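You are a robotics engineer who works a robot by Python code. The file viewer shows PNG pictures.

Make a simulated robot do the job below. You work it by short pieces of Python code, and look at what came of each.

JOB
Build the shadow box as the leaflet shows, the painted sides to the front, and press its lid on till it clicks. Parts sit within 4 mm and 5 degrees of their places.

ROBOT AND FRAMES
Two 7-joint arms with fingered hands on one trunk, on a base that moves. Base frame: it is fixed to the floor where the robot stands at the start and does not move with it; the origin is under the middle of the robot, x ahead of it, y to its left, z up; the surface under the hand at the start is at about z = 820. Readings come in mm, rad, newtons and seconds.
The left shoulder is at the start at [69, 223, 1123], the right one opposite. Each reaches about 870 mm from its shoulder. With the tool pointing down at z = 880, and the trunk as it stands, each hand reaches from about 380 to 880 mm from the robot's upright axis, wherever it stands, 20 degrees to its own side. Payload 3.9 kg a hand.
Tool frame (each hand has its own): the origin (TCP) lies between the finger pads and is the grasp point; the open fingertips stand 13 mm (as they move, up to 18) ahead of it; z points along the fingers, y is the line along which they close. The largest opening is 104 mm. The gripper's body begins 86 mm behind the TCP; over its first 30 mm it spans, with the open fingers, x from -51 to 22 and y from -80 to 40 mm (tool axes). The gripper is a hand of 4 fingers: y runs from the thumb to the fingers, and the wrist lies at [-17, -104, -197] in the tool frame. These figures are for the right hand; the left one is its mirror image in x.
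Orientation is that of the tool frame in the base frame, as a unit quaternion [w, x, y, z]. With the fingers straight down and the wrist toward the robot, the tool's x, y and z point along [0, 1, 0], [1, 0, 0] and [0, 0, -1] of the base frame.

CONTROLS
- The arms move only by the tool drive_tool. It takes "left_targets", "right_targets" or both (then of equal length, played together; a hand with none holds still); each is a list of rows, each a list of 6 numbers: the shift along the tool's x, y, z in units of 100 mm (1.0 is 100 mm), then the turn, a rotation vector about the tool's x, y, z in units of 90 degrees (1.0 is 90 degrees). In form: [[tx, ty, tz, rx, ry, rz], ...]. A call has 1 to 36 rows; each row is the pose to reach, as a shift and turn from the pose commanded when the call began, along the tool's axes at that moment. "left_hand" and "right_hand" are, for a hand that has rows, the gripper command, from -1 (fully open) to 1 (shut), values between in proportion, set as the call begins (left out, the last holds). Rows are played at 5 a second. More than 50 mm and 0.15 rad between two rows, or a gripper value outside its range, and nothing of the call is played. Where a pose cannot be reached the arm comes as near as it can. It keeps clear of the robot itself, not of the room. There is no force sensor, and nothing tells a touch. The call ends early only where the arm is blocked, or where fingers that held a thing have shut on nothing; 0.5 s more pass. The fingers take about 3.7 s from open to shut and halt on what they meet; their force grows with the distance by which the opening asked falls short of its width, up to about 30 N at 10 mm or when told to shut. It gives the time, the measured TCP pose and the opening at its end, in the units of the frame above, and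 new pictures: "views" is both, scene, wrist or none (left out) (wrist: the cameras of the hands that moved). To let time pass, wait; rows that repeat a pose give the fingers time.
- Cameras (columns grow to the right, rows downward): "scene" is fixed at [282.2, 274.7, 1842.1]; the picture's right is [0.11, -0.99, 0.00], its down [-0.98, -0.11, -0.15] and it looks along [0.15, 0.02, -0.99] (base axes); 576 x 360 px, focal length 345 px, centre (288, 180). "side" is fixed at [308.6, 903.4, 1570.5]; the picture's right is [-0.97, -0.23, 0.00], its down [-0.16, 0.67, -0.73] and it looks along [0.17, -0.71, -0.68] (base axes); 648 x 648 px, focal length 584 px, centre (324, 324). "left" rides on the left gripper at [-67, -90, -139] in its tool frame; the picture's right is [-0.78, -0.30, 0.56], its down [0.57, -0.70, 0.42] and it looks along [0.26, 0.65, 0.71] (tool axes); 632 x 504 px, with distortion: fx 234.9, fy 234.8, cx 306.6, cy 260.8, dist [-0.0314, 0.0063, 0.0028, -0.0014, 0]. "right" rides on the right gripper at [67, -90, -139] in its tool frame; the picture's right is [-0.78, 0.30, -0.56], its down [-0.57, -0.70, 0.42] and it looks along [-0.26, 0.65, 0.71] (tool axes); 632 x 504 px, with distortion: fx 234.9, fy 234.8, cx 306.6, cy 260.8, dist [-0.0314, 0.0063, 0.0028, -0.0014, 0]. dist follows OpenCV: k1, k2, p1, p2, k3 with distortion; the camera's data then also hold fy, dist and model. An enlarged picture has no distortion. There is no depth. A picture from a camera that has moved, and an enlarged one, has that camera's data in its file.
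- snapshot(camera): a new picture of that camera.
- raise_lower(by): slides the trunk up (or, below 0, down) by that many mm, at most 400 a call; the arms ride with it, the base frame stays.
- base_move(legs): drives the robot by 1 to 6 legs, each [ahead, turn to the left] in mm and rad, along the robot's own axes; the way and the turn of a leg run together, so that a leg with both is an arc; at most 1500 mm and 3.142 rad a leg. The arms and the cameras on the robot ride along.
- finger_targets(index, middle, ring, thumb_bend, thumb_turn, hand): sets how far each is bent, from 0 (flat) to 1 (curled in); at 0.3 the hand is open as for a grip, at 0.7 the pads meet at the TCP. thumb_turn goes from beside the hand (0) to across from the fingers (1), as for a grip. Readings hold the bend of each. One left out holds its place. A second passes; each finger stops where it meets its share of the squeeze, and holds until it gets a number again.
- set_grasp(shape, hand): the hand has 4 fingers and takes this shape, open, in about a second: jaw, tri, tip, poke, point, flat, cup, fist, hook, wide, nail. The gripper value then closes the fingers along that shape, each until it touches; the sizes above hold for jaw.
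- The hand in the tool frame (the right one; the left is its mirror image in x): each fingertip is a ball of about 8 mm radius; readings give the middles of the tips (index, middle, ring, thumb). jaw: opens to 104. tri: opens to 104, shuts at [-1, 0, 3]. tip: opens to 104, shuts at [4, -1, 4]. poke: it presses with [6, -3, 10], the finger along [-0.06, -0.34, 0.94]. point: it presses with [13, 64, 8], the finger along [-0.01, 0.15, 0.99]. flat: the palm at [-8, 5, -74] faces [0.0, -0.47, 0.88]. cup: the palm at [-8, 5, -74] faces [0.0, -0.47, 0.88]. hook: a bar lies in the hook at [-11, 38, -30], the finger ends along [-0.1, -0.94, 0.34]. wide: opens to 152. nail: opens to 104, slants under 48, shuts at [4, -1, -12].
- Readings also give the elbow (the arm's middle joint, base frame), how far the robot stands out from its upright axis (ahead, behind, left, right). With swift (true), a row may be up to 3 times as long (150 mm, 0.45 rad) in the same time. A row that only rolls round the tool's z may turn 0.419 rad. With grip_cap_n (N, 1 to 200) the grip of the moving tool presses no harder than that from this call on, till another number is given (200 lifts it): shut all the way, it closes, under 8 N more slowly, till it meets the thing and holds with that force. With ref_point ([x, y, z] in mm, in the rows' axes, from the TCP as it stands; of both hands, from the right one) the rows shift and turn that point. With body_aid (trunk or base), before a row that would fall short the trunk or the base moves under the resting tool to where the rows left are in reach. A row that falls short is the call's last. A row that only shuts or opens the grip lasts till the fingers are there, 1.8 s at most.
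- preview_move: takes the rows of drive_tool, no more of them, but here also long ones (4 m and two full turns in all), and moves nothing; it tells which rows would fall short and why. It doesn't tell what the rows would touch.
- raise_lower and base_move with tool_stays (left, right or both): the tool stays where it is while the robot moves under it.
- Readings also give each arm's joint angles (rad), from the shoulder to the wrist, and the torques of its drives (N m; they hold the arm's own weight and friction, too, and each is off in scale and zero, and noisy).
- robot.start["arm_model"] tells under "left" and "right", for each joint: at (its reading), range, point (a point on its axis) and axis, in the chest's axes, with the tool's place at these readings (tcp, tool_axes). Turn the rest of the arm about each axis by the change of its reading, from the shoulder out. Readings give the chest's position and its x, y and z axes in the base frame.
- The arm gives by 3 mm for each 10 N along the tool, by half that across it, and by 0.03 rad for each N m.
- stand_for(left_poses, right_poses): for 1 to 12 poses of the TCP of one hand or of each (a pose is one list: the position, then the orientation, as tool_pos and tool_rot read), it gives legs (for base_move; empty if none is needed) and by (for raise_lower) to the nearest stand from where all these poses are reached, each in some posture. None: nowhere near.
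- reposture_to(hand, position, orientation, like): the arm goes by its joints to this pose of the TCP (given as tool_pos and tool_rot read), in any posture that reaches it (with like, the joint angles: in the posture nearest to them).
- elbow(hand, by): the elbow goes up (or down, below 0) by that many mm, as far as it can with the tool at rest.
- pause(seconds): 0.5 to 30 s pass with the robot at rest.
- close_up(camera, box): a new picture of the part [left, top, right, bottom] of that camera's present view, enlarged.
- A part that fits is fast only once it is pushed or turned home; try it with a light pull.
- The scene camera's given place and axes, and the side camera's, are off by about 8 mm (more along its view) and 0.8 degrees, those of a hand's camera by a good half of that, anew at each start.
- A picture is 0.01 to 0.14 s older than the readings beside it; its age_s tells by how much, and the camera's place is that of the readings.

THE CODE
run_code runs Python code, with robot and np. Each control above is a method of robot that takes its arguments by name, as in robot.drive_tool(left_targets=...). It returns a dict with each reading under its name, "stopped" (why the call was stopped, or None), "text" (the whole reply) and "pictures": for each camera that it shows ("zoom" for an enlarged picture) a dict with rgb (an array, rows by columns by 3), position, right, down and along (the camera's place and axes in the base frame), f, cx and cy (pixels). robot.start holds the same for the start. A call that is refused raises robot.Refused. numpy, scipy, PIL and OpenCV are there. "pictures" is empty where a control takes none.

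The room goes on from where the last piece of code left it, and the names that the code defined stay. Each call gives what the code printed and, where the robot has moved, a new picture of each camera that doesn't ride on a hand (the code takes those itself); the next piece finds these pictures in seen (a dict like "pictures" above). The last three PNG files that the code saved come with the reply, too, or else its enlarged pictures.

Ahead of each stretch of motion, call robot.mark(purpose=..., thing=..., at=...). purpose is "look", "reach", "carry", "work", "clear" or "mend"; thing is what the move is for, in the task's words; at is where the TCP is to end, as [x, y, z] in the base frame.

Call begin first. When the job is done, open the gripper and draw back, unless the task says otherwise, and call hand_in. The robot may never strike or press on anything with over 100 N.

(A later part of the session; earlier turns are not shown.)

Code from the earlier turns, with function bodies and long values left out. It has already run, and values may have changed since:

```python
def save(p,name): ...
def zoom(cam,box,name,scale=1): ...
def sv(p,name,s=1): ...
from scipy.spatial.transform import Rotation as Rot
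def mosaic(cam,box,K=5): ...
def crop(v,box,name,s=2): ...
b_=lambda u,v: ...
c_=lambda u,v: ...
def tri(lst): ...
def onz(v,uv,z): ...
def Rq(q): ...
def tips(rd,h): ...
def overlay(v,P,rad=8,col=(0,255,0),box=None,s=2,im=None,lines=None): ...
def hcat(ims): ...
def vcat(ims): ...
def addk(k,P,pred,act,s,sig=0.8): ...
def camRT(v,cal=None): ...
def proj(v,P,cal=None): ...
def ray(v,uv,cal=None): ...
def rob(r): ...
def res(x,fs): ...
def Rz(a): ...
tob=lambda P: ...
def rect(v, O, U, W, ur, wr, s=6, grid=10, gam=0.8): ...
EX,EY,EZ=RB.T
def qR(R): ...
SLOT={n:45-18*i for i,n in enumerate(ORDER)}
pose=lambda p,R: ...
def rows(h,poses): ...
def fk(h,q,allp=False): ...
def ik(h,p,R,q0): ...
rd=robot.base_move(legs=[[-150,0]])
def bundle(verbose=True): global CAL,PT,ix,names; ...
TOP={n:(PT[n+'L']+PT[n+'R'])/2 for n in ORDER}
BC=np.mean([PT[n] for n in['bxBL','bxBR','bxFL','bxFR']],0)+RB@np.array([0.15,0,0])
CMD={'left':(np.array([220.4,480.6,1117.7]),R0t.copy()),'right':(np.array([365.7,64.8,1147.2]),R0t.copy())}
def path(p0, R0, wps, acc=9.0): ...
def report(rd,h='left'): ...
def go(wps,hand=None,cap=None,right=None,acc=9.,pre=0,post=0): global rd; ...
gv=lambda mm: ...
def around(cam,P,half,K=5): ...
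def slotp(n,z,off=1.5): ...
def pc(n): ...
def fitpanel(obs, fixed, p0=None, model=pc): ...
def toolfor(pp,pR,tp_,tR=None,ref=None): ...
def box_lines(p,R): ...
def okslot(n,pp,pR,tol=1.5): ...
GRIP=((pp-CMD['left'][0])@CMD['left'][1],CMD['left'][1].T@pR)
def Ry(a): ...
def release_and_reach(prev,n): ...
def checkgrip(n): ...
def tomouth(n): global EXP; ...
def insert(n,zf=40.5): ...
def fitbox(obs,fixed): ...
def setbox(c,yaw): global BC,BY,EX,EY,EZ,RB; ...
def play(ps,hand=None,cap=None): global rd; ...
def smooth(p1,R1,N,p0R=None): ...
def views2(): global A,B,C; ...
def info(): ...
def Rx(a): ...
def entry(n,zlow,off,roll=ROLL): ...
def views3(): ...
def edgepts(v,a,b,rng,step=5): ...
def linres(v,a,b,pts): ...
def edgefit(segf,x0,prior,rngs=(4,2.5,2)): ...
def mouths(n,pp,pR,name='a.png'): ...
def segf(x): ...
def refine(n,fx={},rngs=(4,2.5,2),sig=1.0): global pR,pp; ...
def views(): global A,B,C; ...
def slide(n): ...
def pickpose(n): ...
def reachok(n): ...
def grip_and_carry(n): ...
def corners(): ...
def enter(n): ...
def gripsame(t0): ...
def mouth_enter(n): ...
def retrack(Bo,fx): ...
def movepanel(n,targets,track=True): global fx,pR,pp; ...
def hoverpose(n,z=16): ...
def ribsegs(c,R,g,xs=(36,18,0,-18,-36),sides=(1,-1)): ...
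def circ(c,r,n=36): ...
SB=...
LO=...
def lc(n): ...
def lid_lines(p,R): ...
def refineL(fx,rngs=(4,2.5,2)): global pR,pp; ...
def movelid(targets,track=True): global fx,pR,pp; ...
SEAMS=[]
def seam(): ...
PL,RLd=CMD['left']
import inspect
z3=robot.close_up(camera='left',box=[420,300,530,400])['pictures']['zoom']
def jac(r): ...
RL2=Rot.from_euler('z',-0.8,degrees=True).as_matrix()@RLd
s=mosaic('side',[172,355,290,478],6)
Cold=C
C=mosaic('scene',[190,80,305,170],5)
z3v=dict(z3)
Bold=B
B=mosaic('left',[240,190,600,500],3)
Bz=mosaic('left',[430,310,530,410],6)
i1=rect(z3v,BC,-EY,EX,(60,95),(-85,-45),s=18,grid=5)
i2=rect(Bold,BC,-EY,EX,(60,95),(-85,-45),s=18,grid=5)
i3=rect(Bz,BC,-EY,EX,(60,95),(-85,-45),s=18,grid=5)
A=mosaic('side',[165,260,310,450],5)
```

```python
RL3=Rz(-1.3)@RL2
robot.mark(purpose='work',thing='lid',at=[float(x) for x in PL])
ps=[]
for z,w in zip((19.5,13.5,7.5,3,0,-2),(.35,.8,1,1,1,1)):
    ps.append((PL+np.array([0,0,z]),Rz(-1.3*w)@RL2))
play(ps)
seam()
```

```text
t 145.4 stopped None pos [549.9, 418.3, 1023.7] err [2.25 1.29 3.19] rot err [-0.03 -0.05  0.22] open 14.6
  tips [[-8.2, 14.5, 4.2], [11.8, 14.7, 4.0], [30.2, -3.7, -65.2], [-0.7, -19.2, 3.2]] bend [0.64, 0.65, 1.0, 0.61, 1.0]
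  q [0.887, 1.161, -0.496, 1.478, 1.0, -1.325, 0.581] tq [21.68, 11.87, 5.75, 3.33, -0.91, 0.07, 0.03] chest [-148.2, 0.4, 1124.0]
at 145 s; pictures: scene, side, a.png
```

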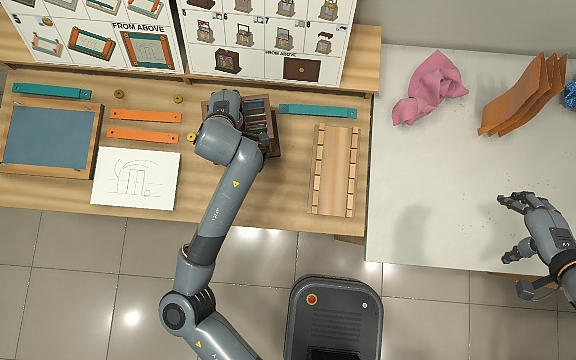

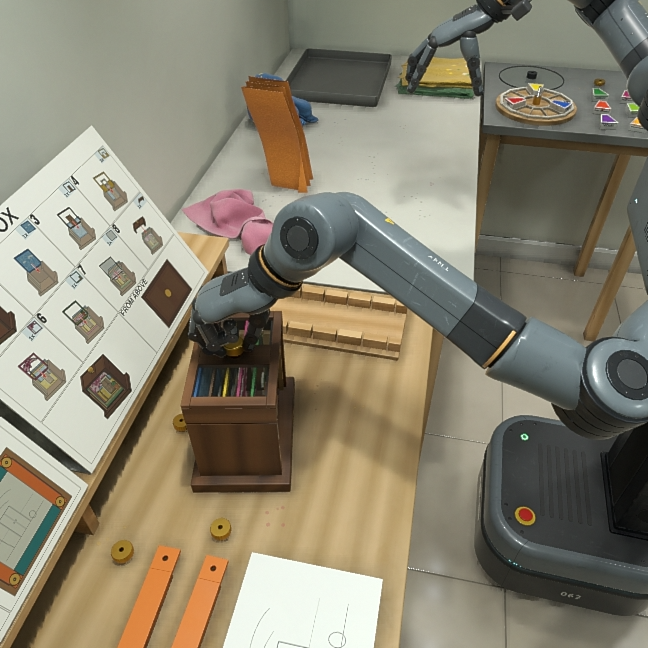

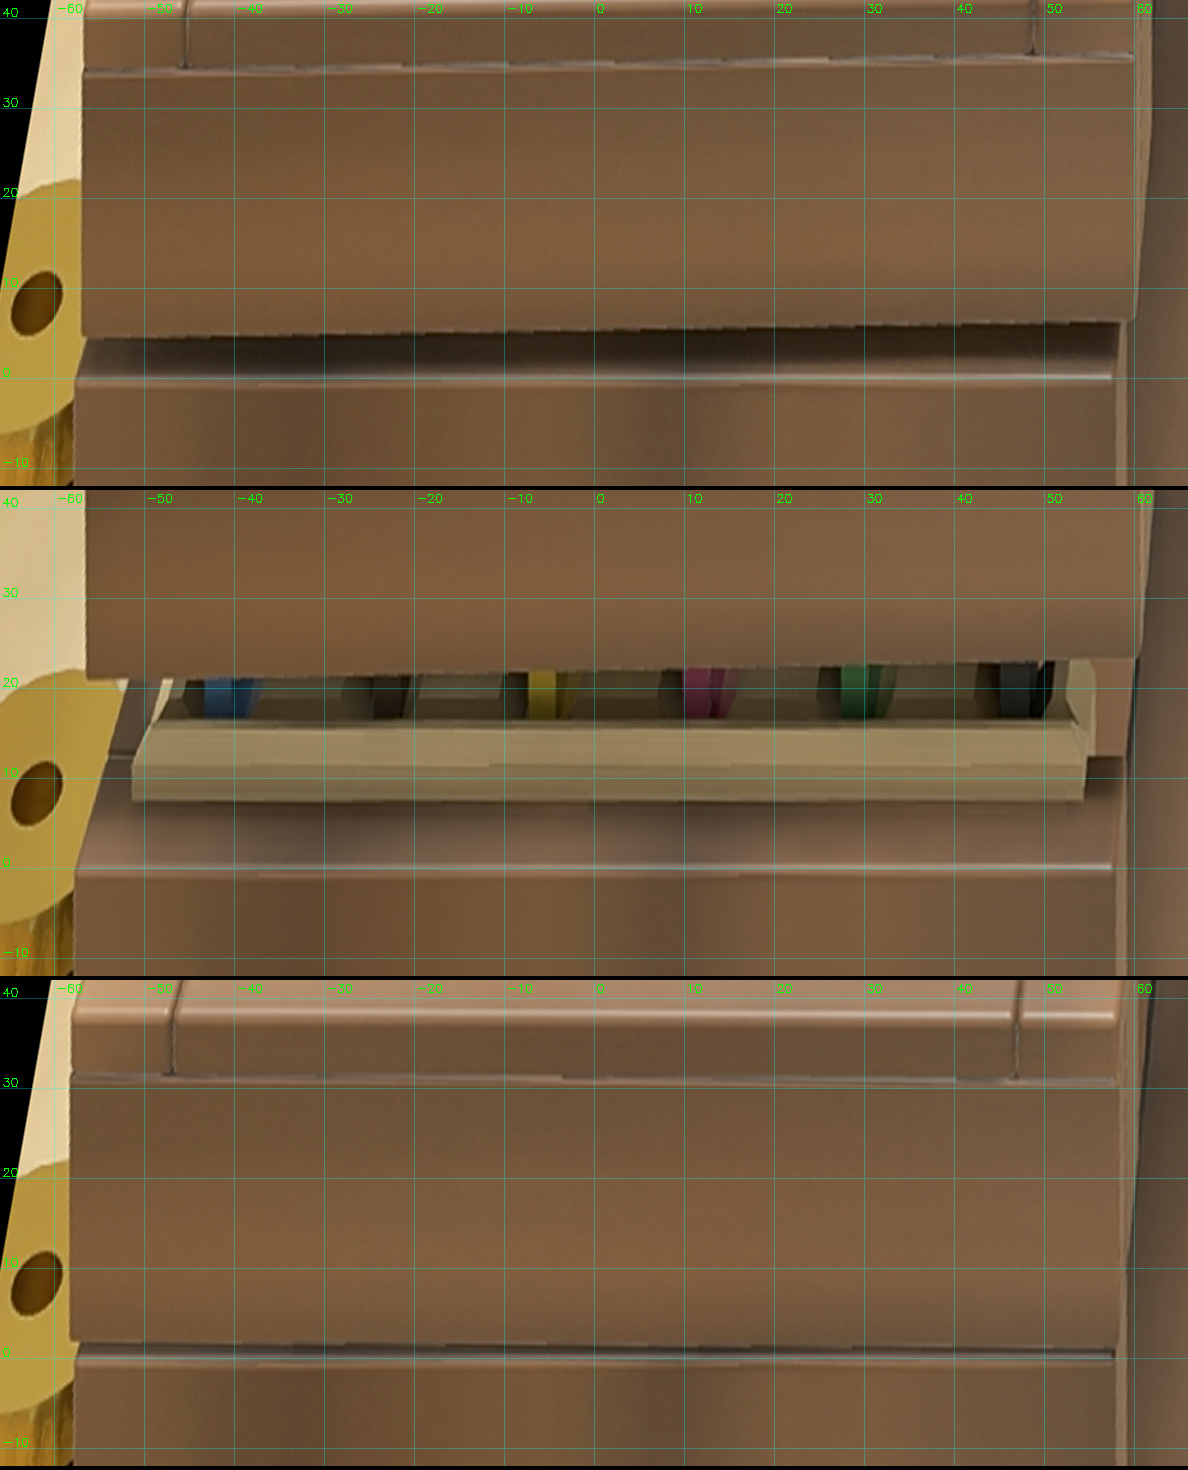

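```python
def corner(name='b.png'):
    v=mosaic('left',[430,310,530,410],6); CORN.append(v)
    sv(hcat([rect(u,BC,-EY,EX,(60,95),(-85,-45),s=18,grid=5) for u in CORN[-3:]]),name)
CORN=[z3v]; corner()
robot.mark(purpose='work',thing='lid',at=[float(x) for x in PL-np.array([0,0,2.])])
play(smooth(PL-np.array([0,0,17.]),RL3,5))
seam(); corner()
```

```text
t 146.6 stopped None pos [547.9, 416.3, 1019.8] err [ 0.25 -0.71 14.29] rot err [ 0.23 -1.    0.23] open 15.3
  tips [[-8.2, 14.5, 4.2], [11.8, 14.7, 4.0], [30.2, -3.7, -65.2], [-0.1, -19.3, 2.4]] bend [0.64, 0.65, 1.0, 0.61, 1.0]
  q [0.869, 1.159, -0.49, 1.485, 0.988, -1.304, 0.588] tq [5.35, 4.55, 0.1, 2.75, 2.71, -1.69, -0.01] chest [-149.4, -0.7, 1121.9]
at 147 s; pictures: scene, side, a.png, b.png
```

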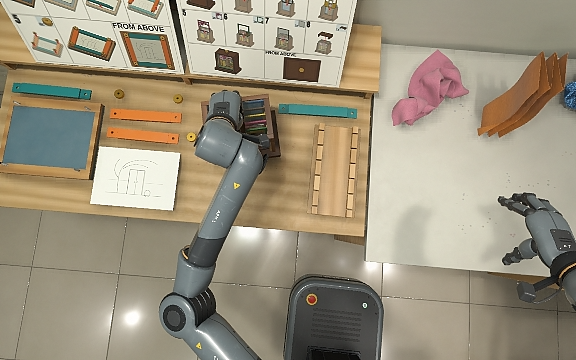

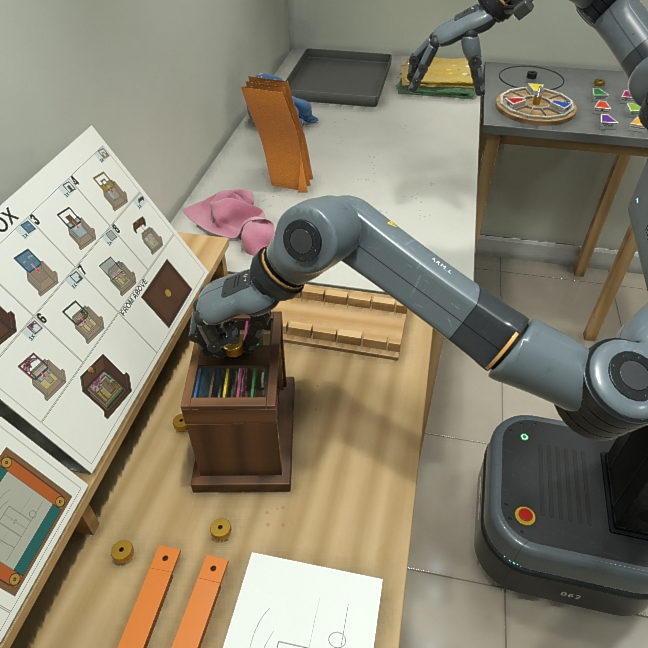

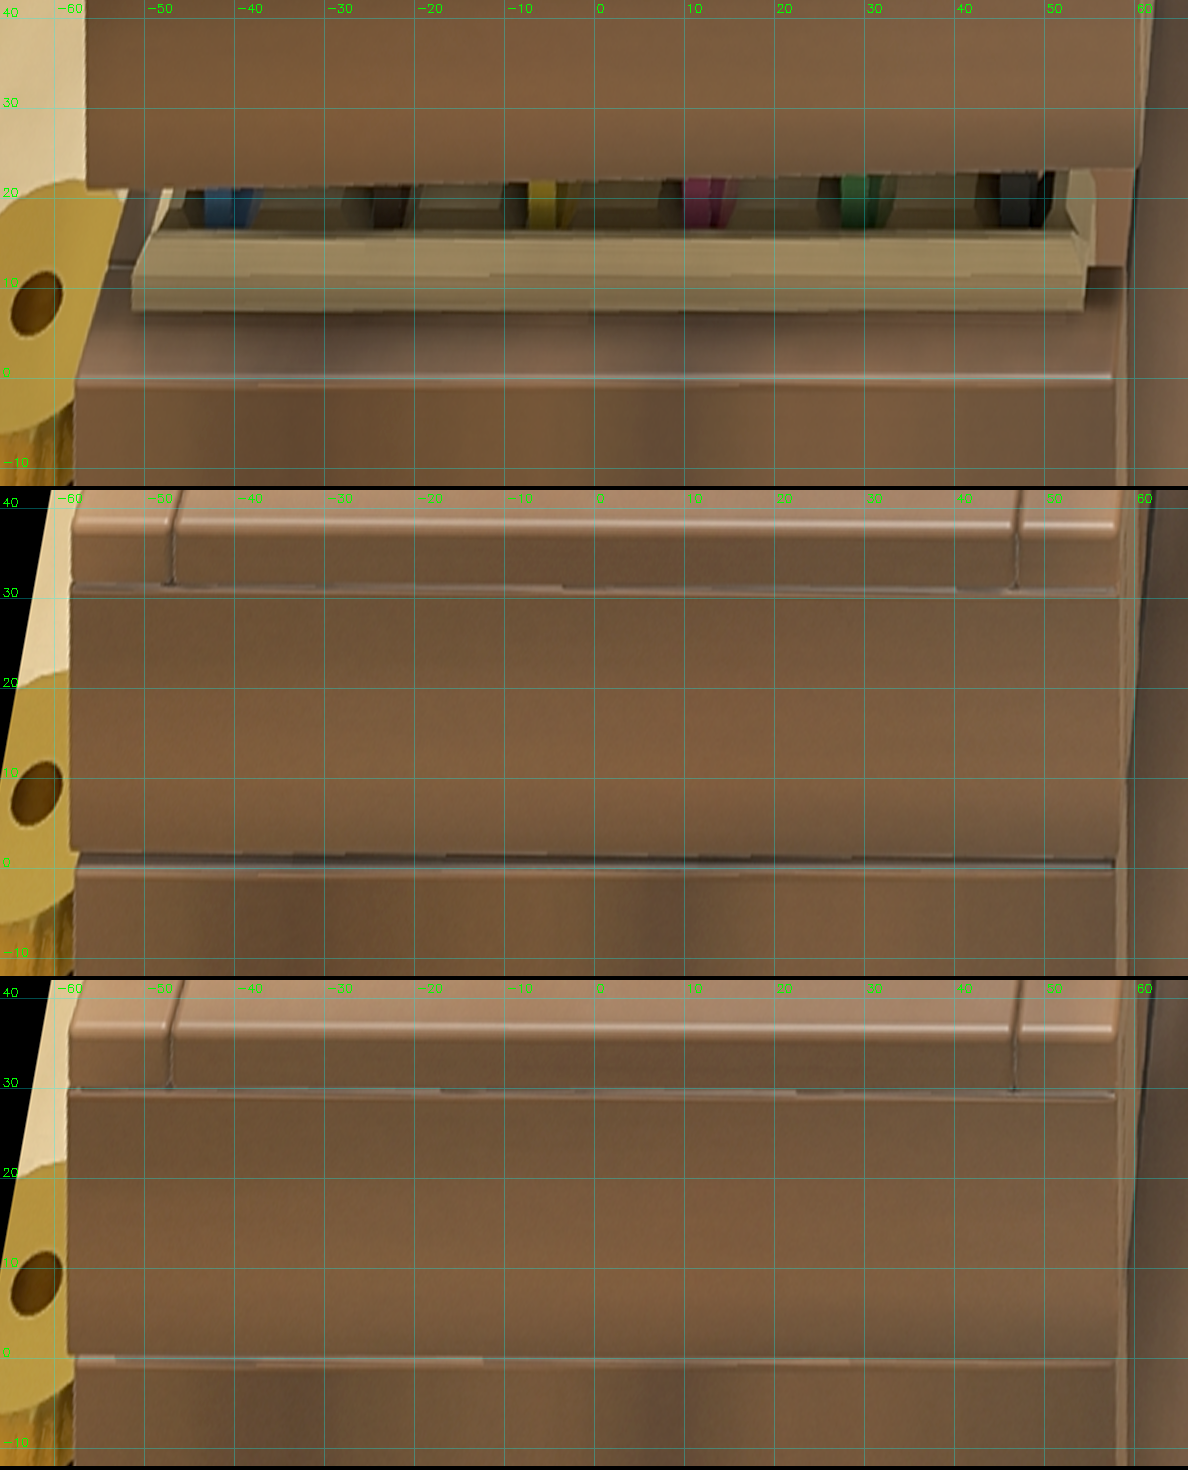

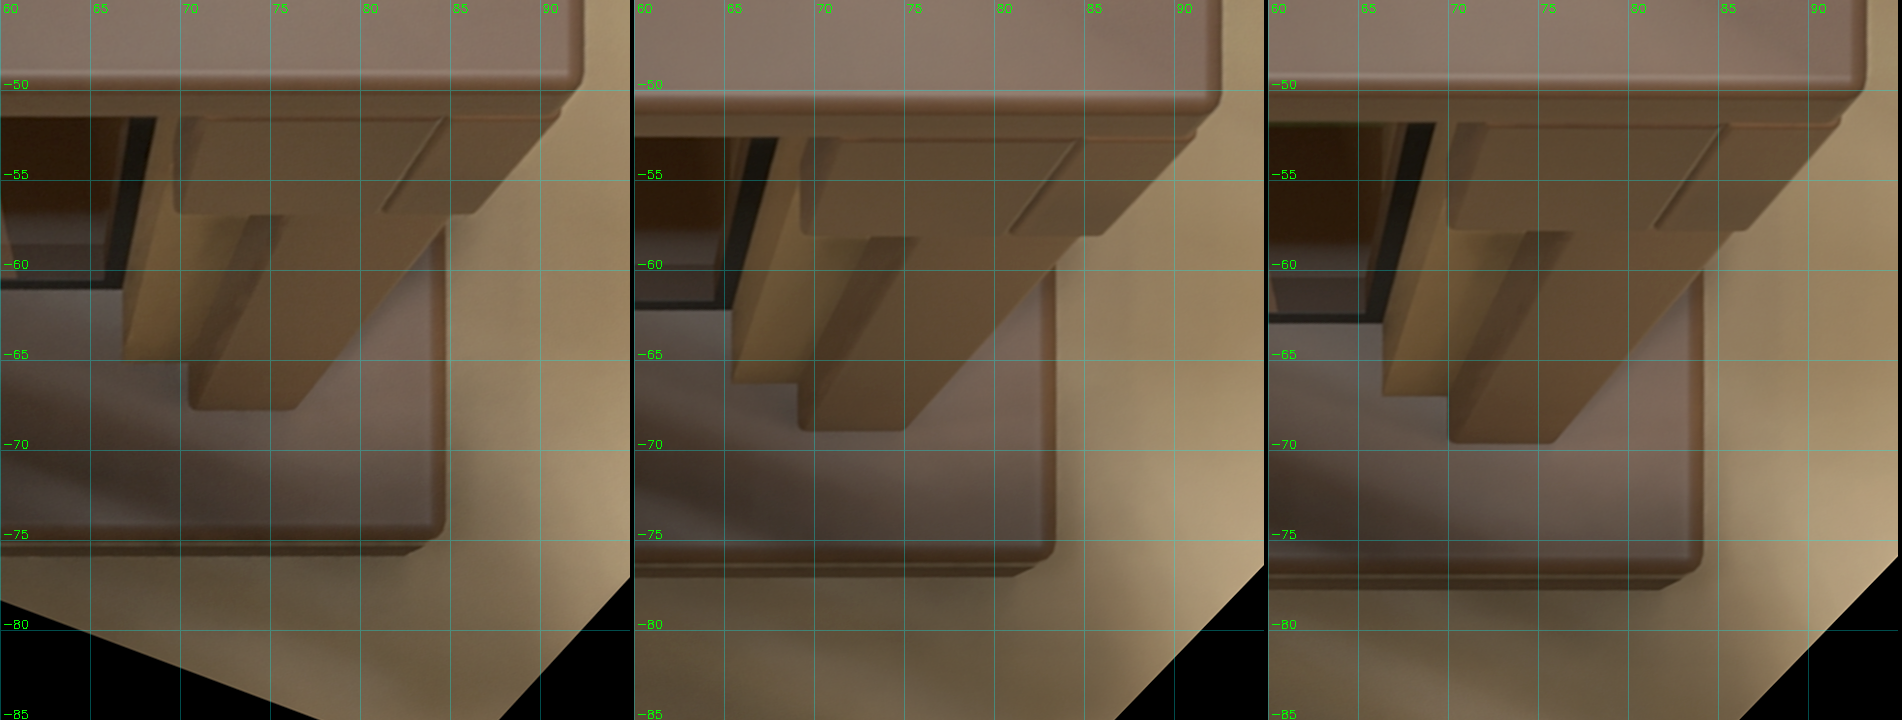

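```python
Bpre=mosaic('side',[180,440,300,500],6)
robot.mark(purpose='work',thing='lid',at=[float(x) for x in PL+np.array([0,0,1.])])
play(smooth(PL+np.array([0,0,2.5]),RL3,6))
seam(); corner()
Bpost=mosaic('side',[180,440,300,500],6)
sv(vcat([Bpre['rgb'],Bpost['rgb']]),'c.png',1)
```

```text
t 148.0 stopped None pos [550.6, 417.5, 1022.1] err [ 2.95  0.49 -2.91] rot err [0.12 0.13 0.22] open 14.8
  tips [[-8.2, 14.5, 4.2], [11.8, 14.7, 4.0], [30.2, -3.7, -65.2], [0.5, -18.9, 2.8]] bend [0.64, 0.65, 1.0, 0.61, 1.0]
  q [0.887, 1.157, -0.492, 1.477, 1.0, -1.332, 0.579] tq [27.86, 13.49, 7.28, 4.97, -1.29, 0.78, 0.17] chest [-147.4, 0.8, 1121.7]
at 148 s; pictures: scene, side, a.png, b.png, c.png
```

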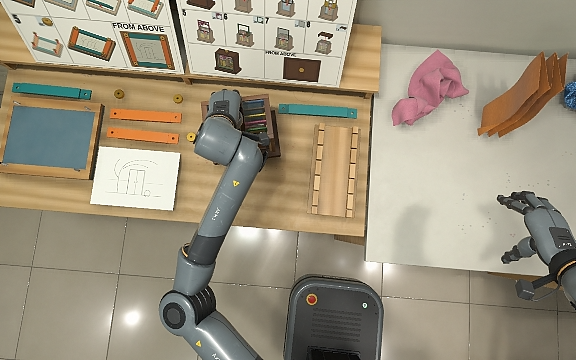

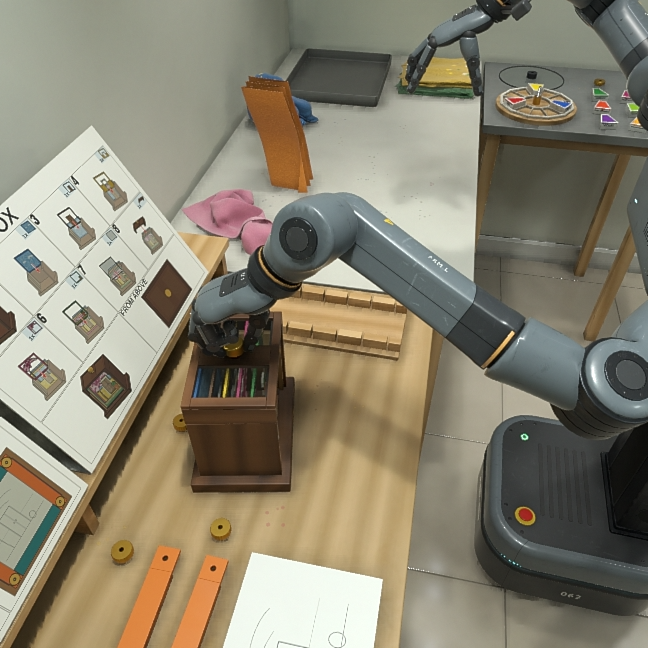

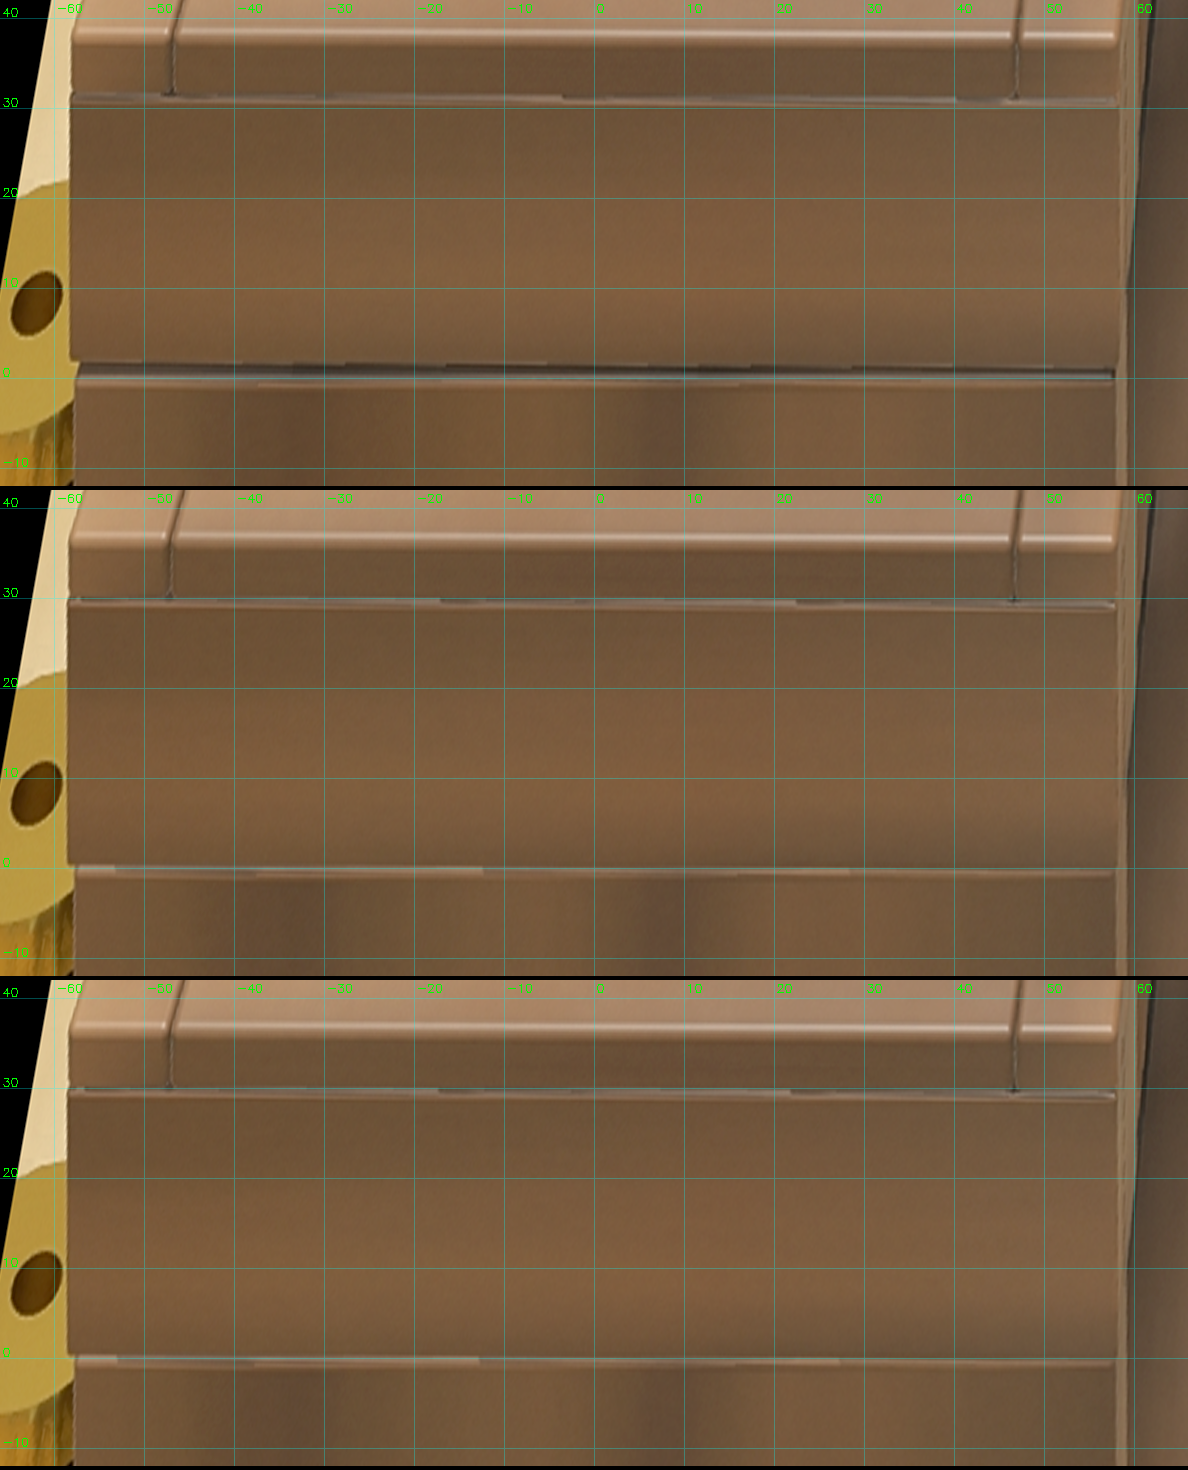

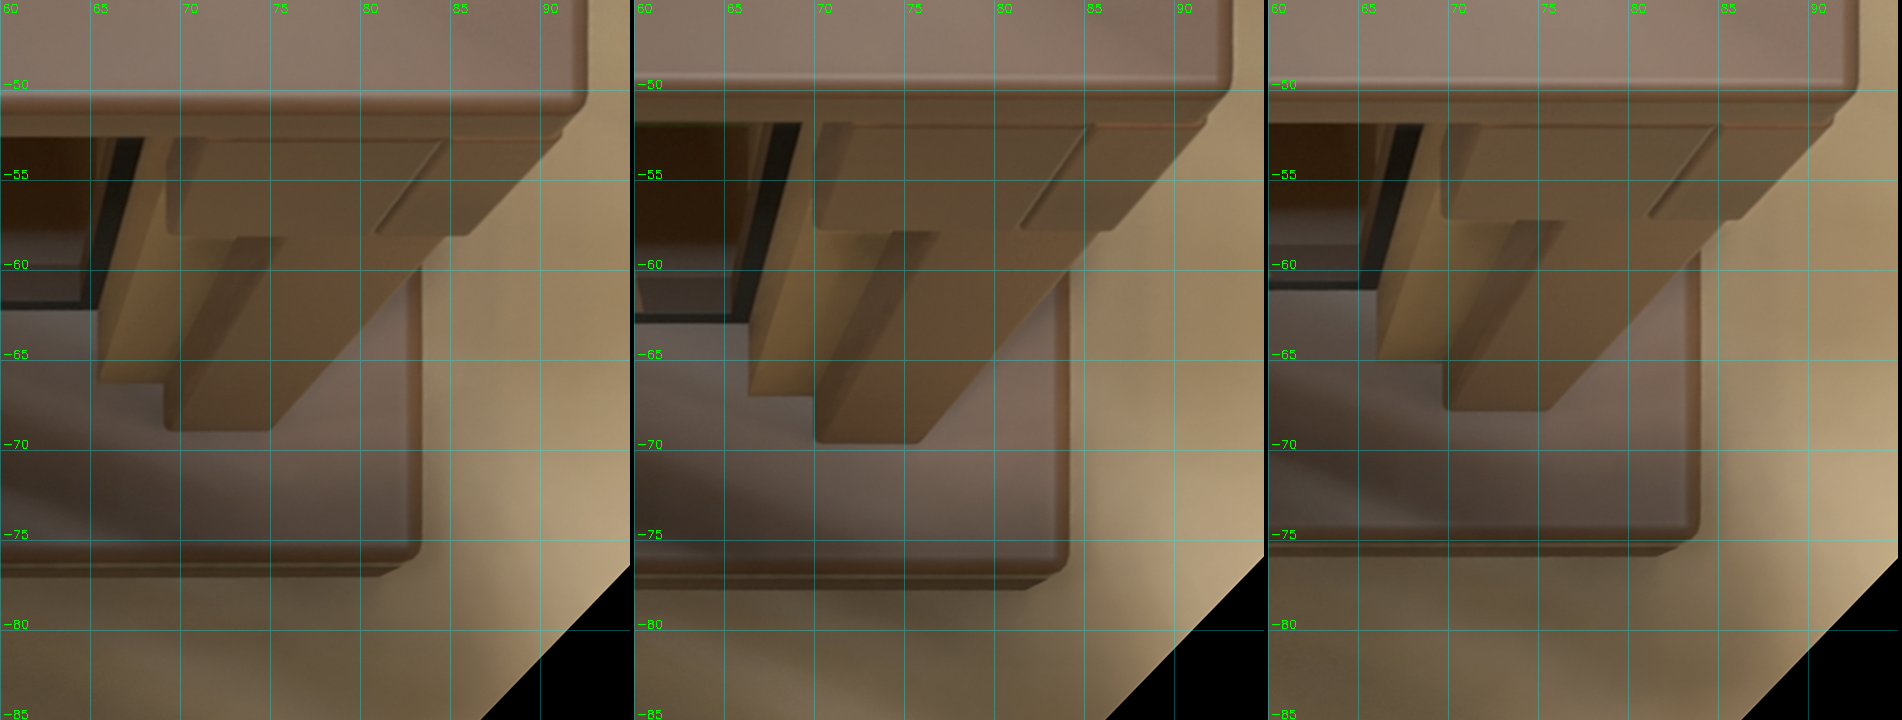

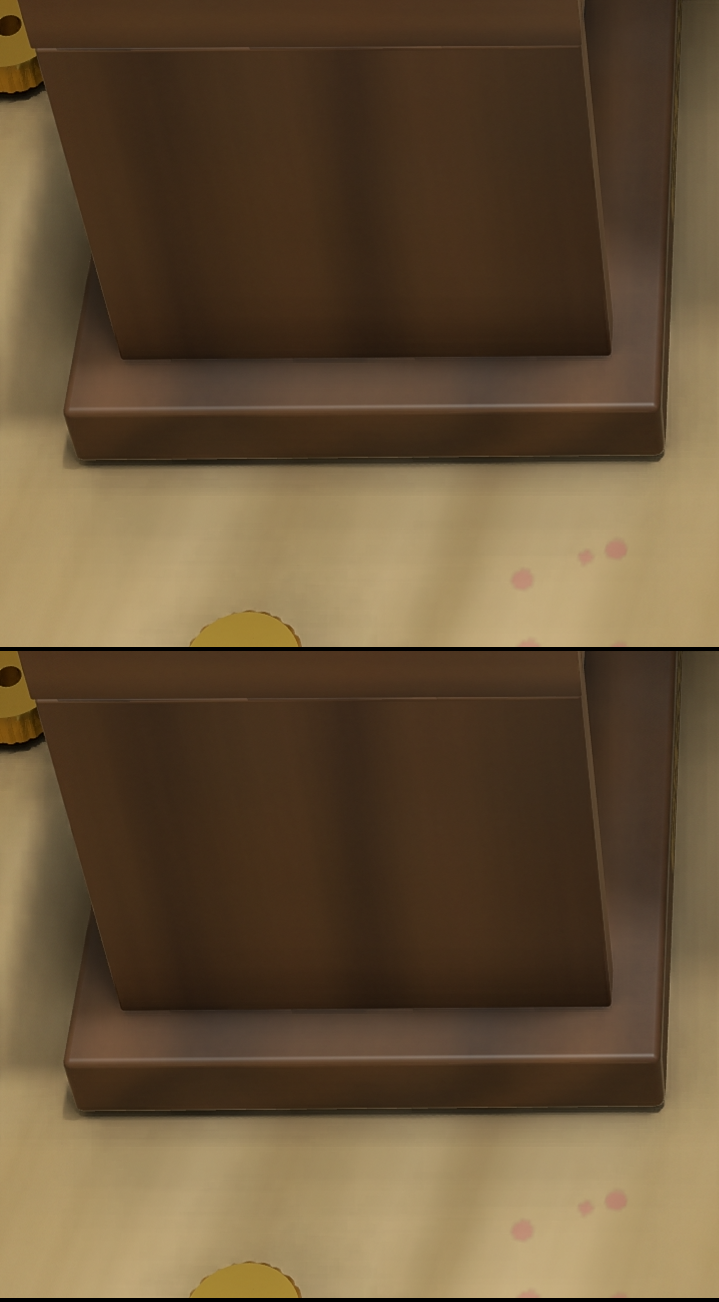

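```python
p0=CMD['left'][0]
pe=BC+EX*(-165)+EY*(-10); pe[2]=1075
wps=[(p0+np.array([0,0,42.]),RL3,18,25),(pe,RL3,0,40)]
ps=path(*CMD['left'],wps,9.)
print(np.round([tob(p) for p,_ in ps],1))
pv=robot.preview_move(left_targets=rows('left',ps)); print(pv['text'][:400])
```

```text
[[  -2.    -1.6   63.2]
 [  -2.    -1.6   75.5]
 [  -5.1   -1.7   95. ]
 [ -29.9   -3.   102.3]
 [ -64.6   -4.8  104. ]
 [-100.3   -6.7  105.8]
 [-128.4   -8.1  107.1]
 [-148.5   -9.1  108.1]
 [-160.7   -9.8  108.7]
 [-165.   -10.   108.9]]
every row is in reach
left fingertips at the last pose, as now bent (base frame): [[409.0, 366.0, 1070.0], [406.0, 385.0, 1070.0], [381.0, 400.0, 1138.0], [375.0, 367.0, 1070.0]]
at 148 s; pictures: scene, side
```

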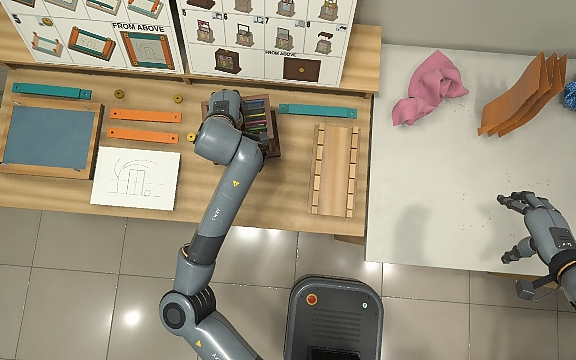

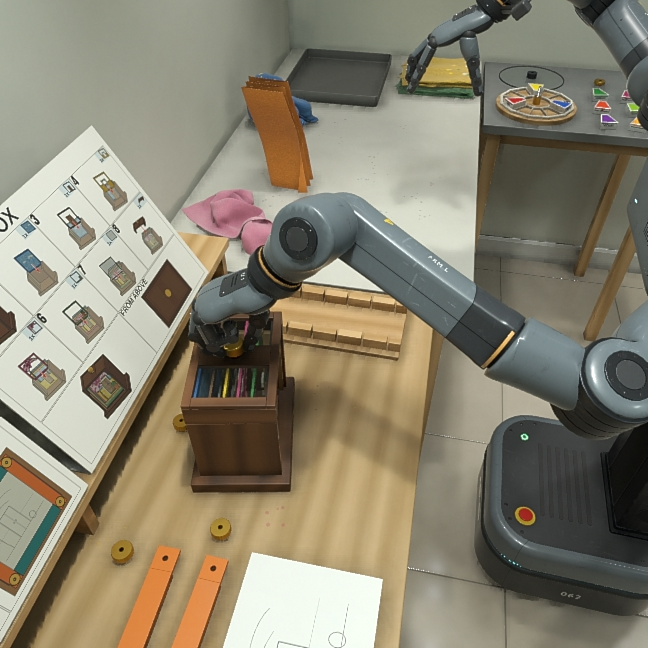

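```python
robot.mark(purpose='clear',thing='lid',at=[float(x) for x in pe])
go([],hand=gv(40),pre=1)
assert rd['left_opening']>32
go(wps,hand=-1)
seam()
A=mosaic('side',[165,290,310,500],5); sv(A,'b.png',1.3)
l=robot.snapshot(camera='left')['pictures']['left']; sv(l,'c.png',2)
```

```text
rows 1
t 149.6 stopped None pos [550.0, 417.0, 1025.0] err [ 2.35 -0.01 -0.01] rot err [-0.03 -0.05  0.06] open 40.2
  tips [[-8.8, 28.1, 4.2], [11.5, 28.1, 4.0], [29.9, -6.8, -53.5], [-0.2, -29.2, 2.5]] bend [0.55, 0.55, 0.95, 0.55, 1.0]
  q [0.89, 1.157, -0.49, 1.477, 1.002, -1.332, 0.578] tq [22.78, 14.54, 6.54, 3.61, -1.37, 0.25, 0.09] chest [-147.4, -0.4, 1122.3]
rows 10
t 152.0 stopped None pos [394.2, 370.9, 1074.6] err [ 2.99  0.54 -0.4 ] rot err [ 0.06 -0.12  0.06] open 103.9
  tips [[-11.4, 59.3, 3.1], [10.9, 59.3, 3.8], [29.9, -6.8, -53.5], [0.6, -59.2, 0.8]] bend [0.3, 0.3, 0.95, 0.3, 0.98]
  q [0.332, 1.508, 0.056, 2.14, 1.225, -1.459, 0.86] tq [14.38, 15.12, 6.57, -0.35, -1.46, 0.04, 0.0] chest [-146.6, -0.2, 1123.5]
at 152 s; pictures: scene, side, a.png, b.png, c.png
```

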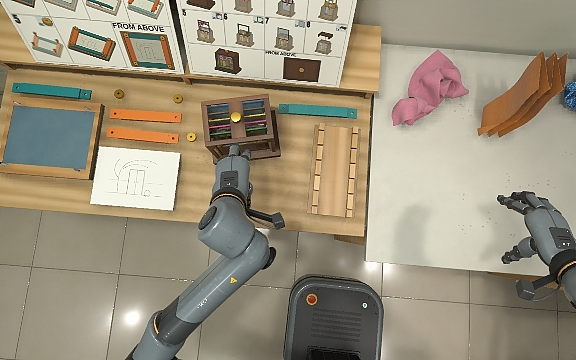

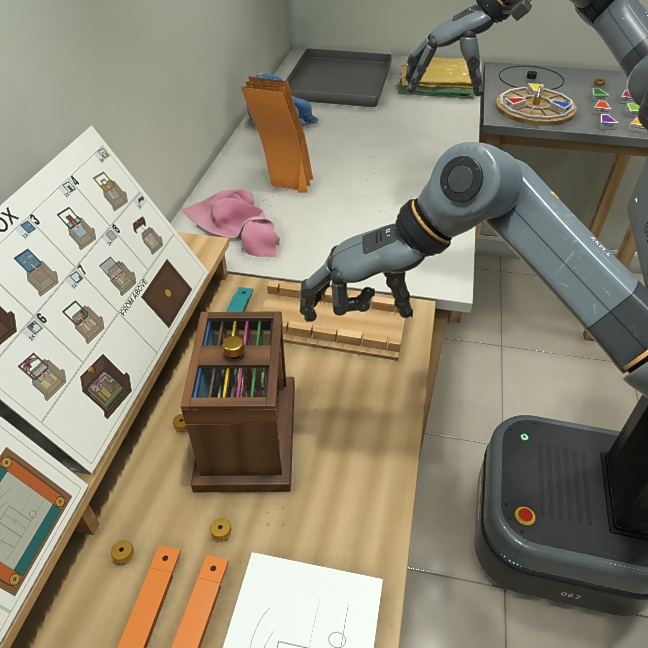

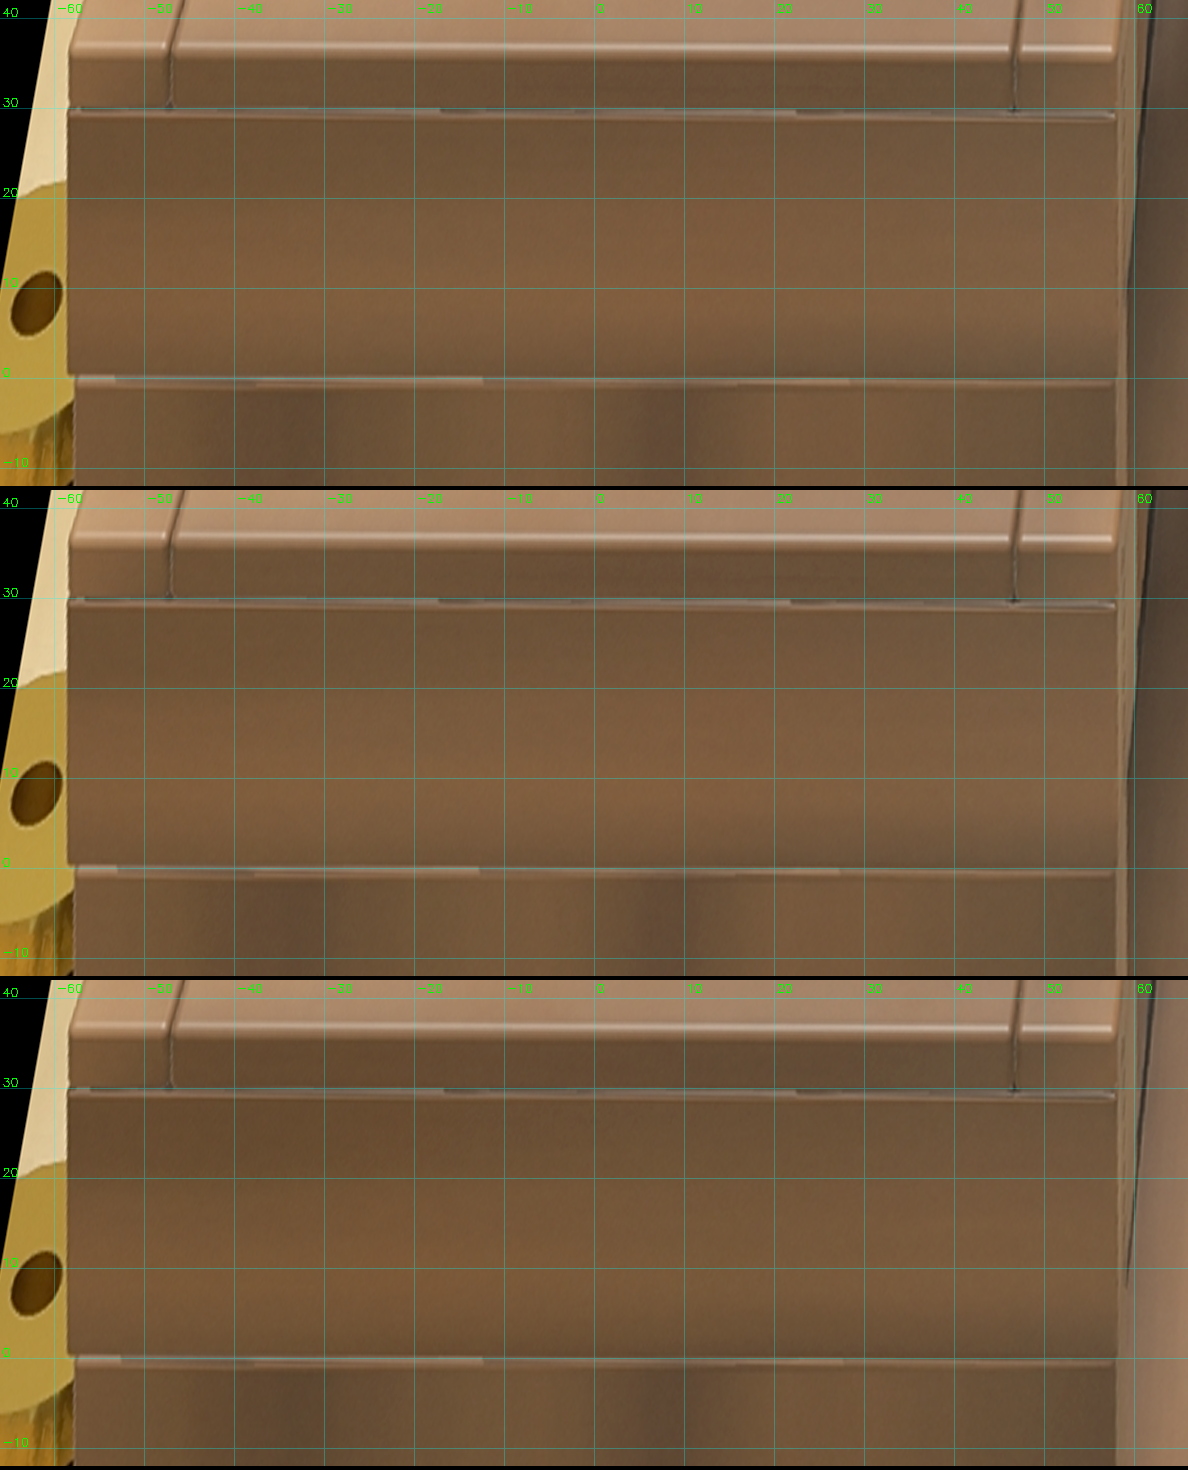

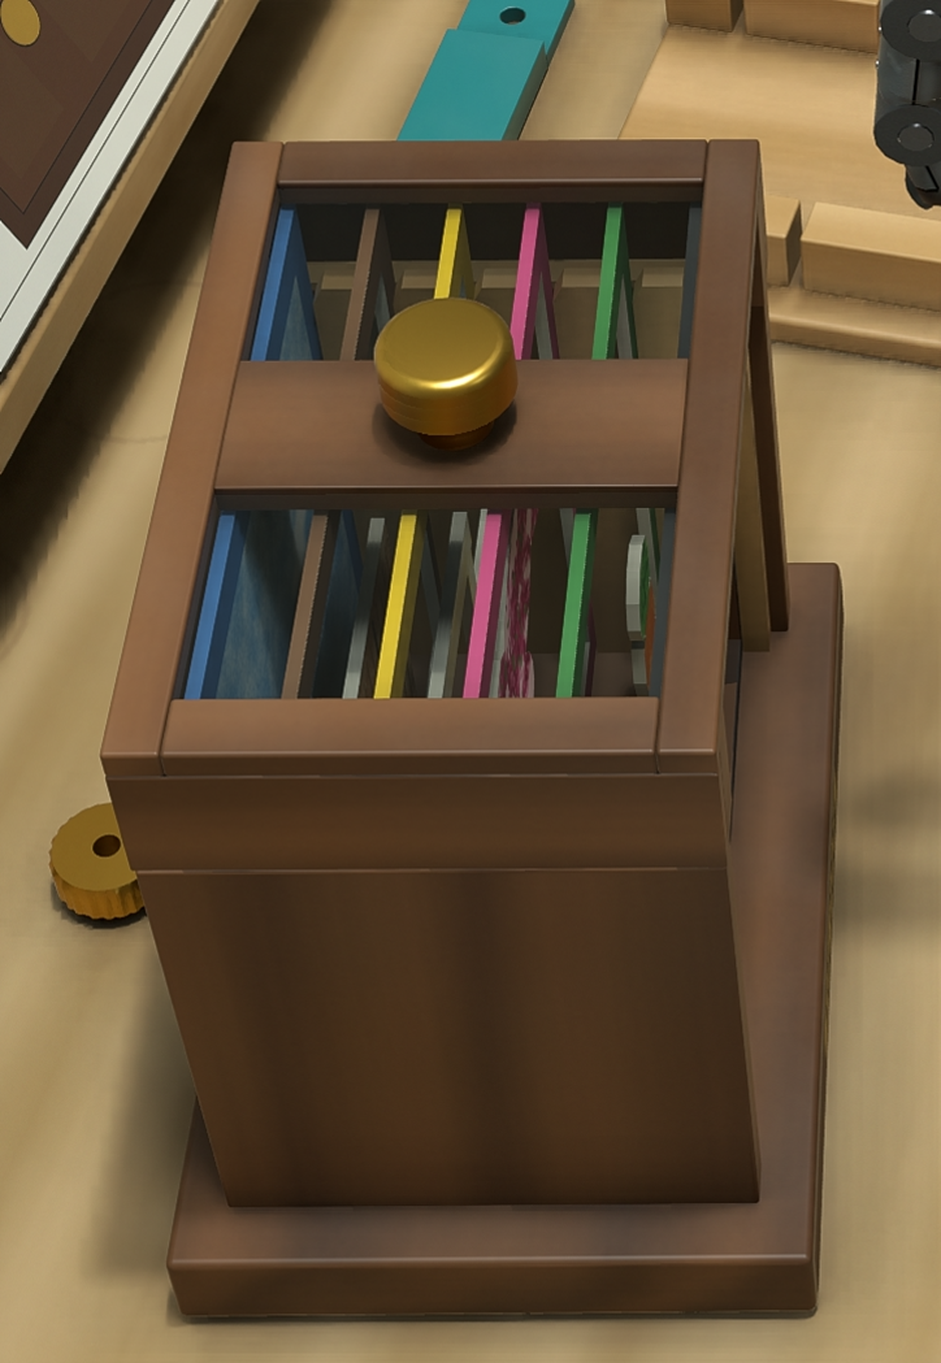

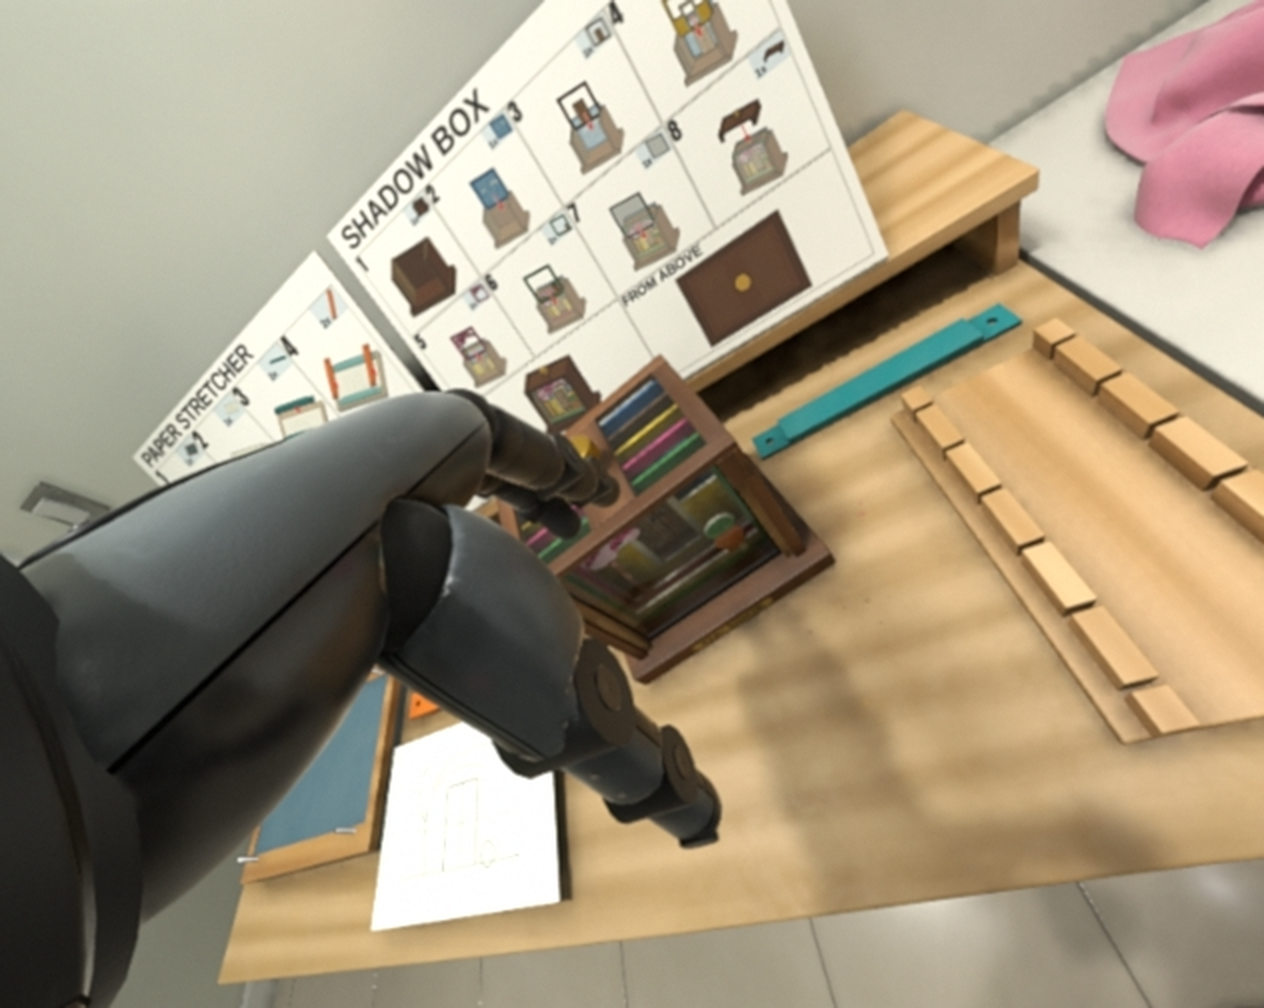

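```python
B=mosaic('left',[270,170,430,345],6)
sv(rect(B,BC-EX*58,-EY,EZ,(-105,105),(-150,45),s=6,grid=0,gam=0.6),'a.png')
r=robot.snapshot(camera='right')['pictures']['right']
st=robot.start['pictures']
now=robot.snapshot(camera='scene')['pictures']['scene']
sv(vcat([st['scene']['rgb'],now['rgb']]),'b.png',2)
Rr=np.array([r['right'],r['down'],r['along']]); q=Rr@(BC-EY*60-EZ*30-np.array(r['position'])); u=q[:2]/q[2]; r2=u@u; u=u*(1-0.0314*r2+0.0063*r2*r2)*234.9+[306.6,260.8]; print(u)
if 45<u[0]<587 and 45<u[1]<459:
    zr=robot.close_up(camera='right',box=[int(u[0]-45),int(u[1]-45),int(u[0]+45),int(u[1]+45)])['pictures']['zoom']; sv(zr,'c.png',2)
else: sv(r,'c.png',2)
```

```text
[-15.11  29.62]
at 152 s; pictures: a.png, b.png, c.png
```

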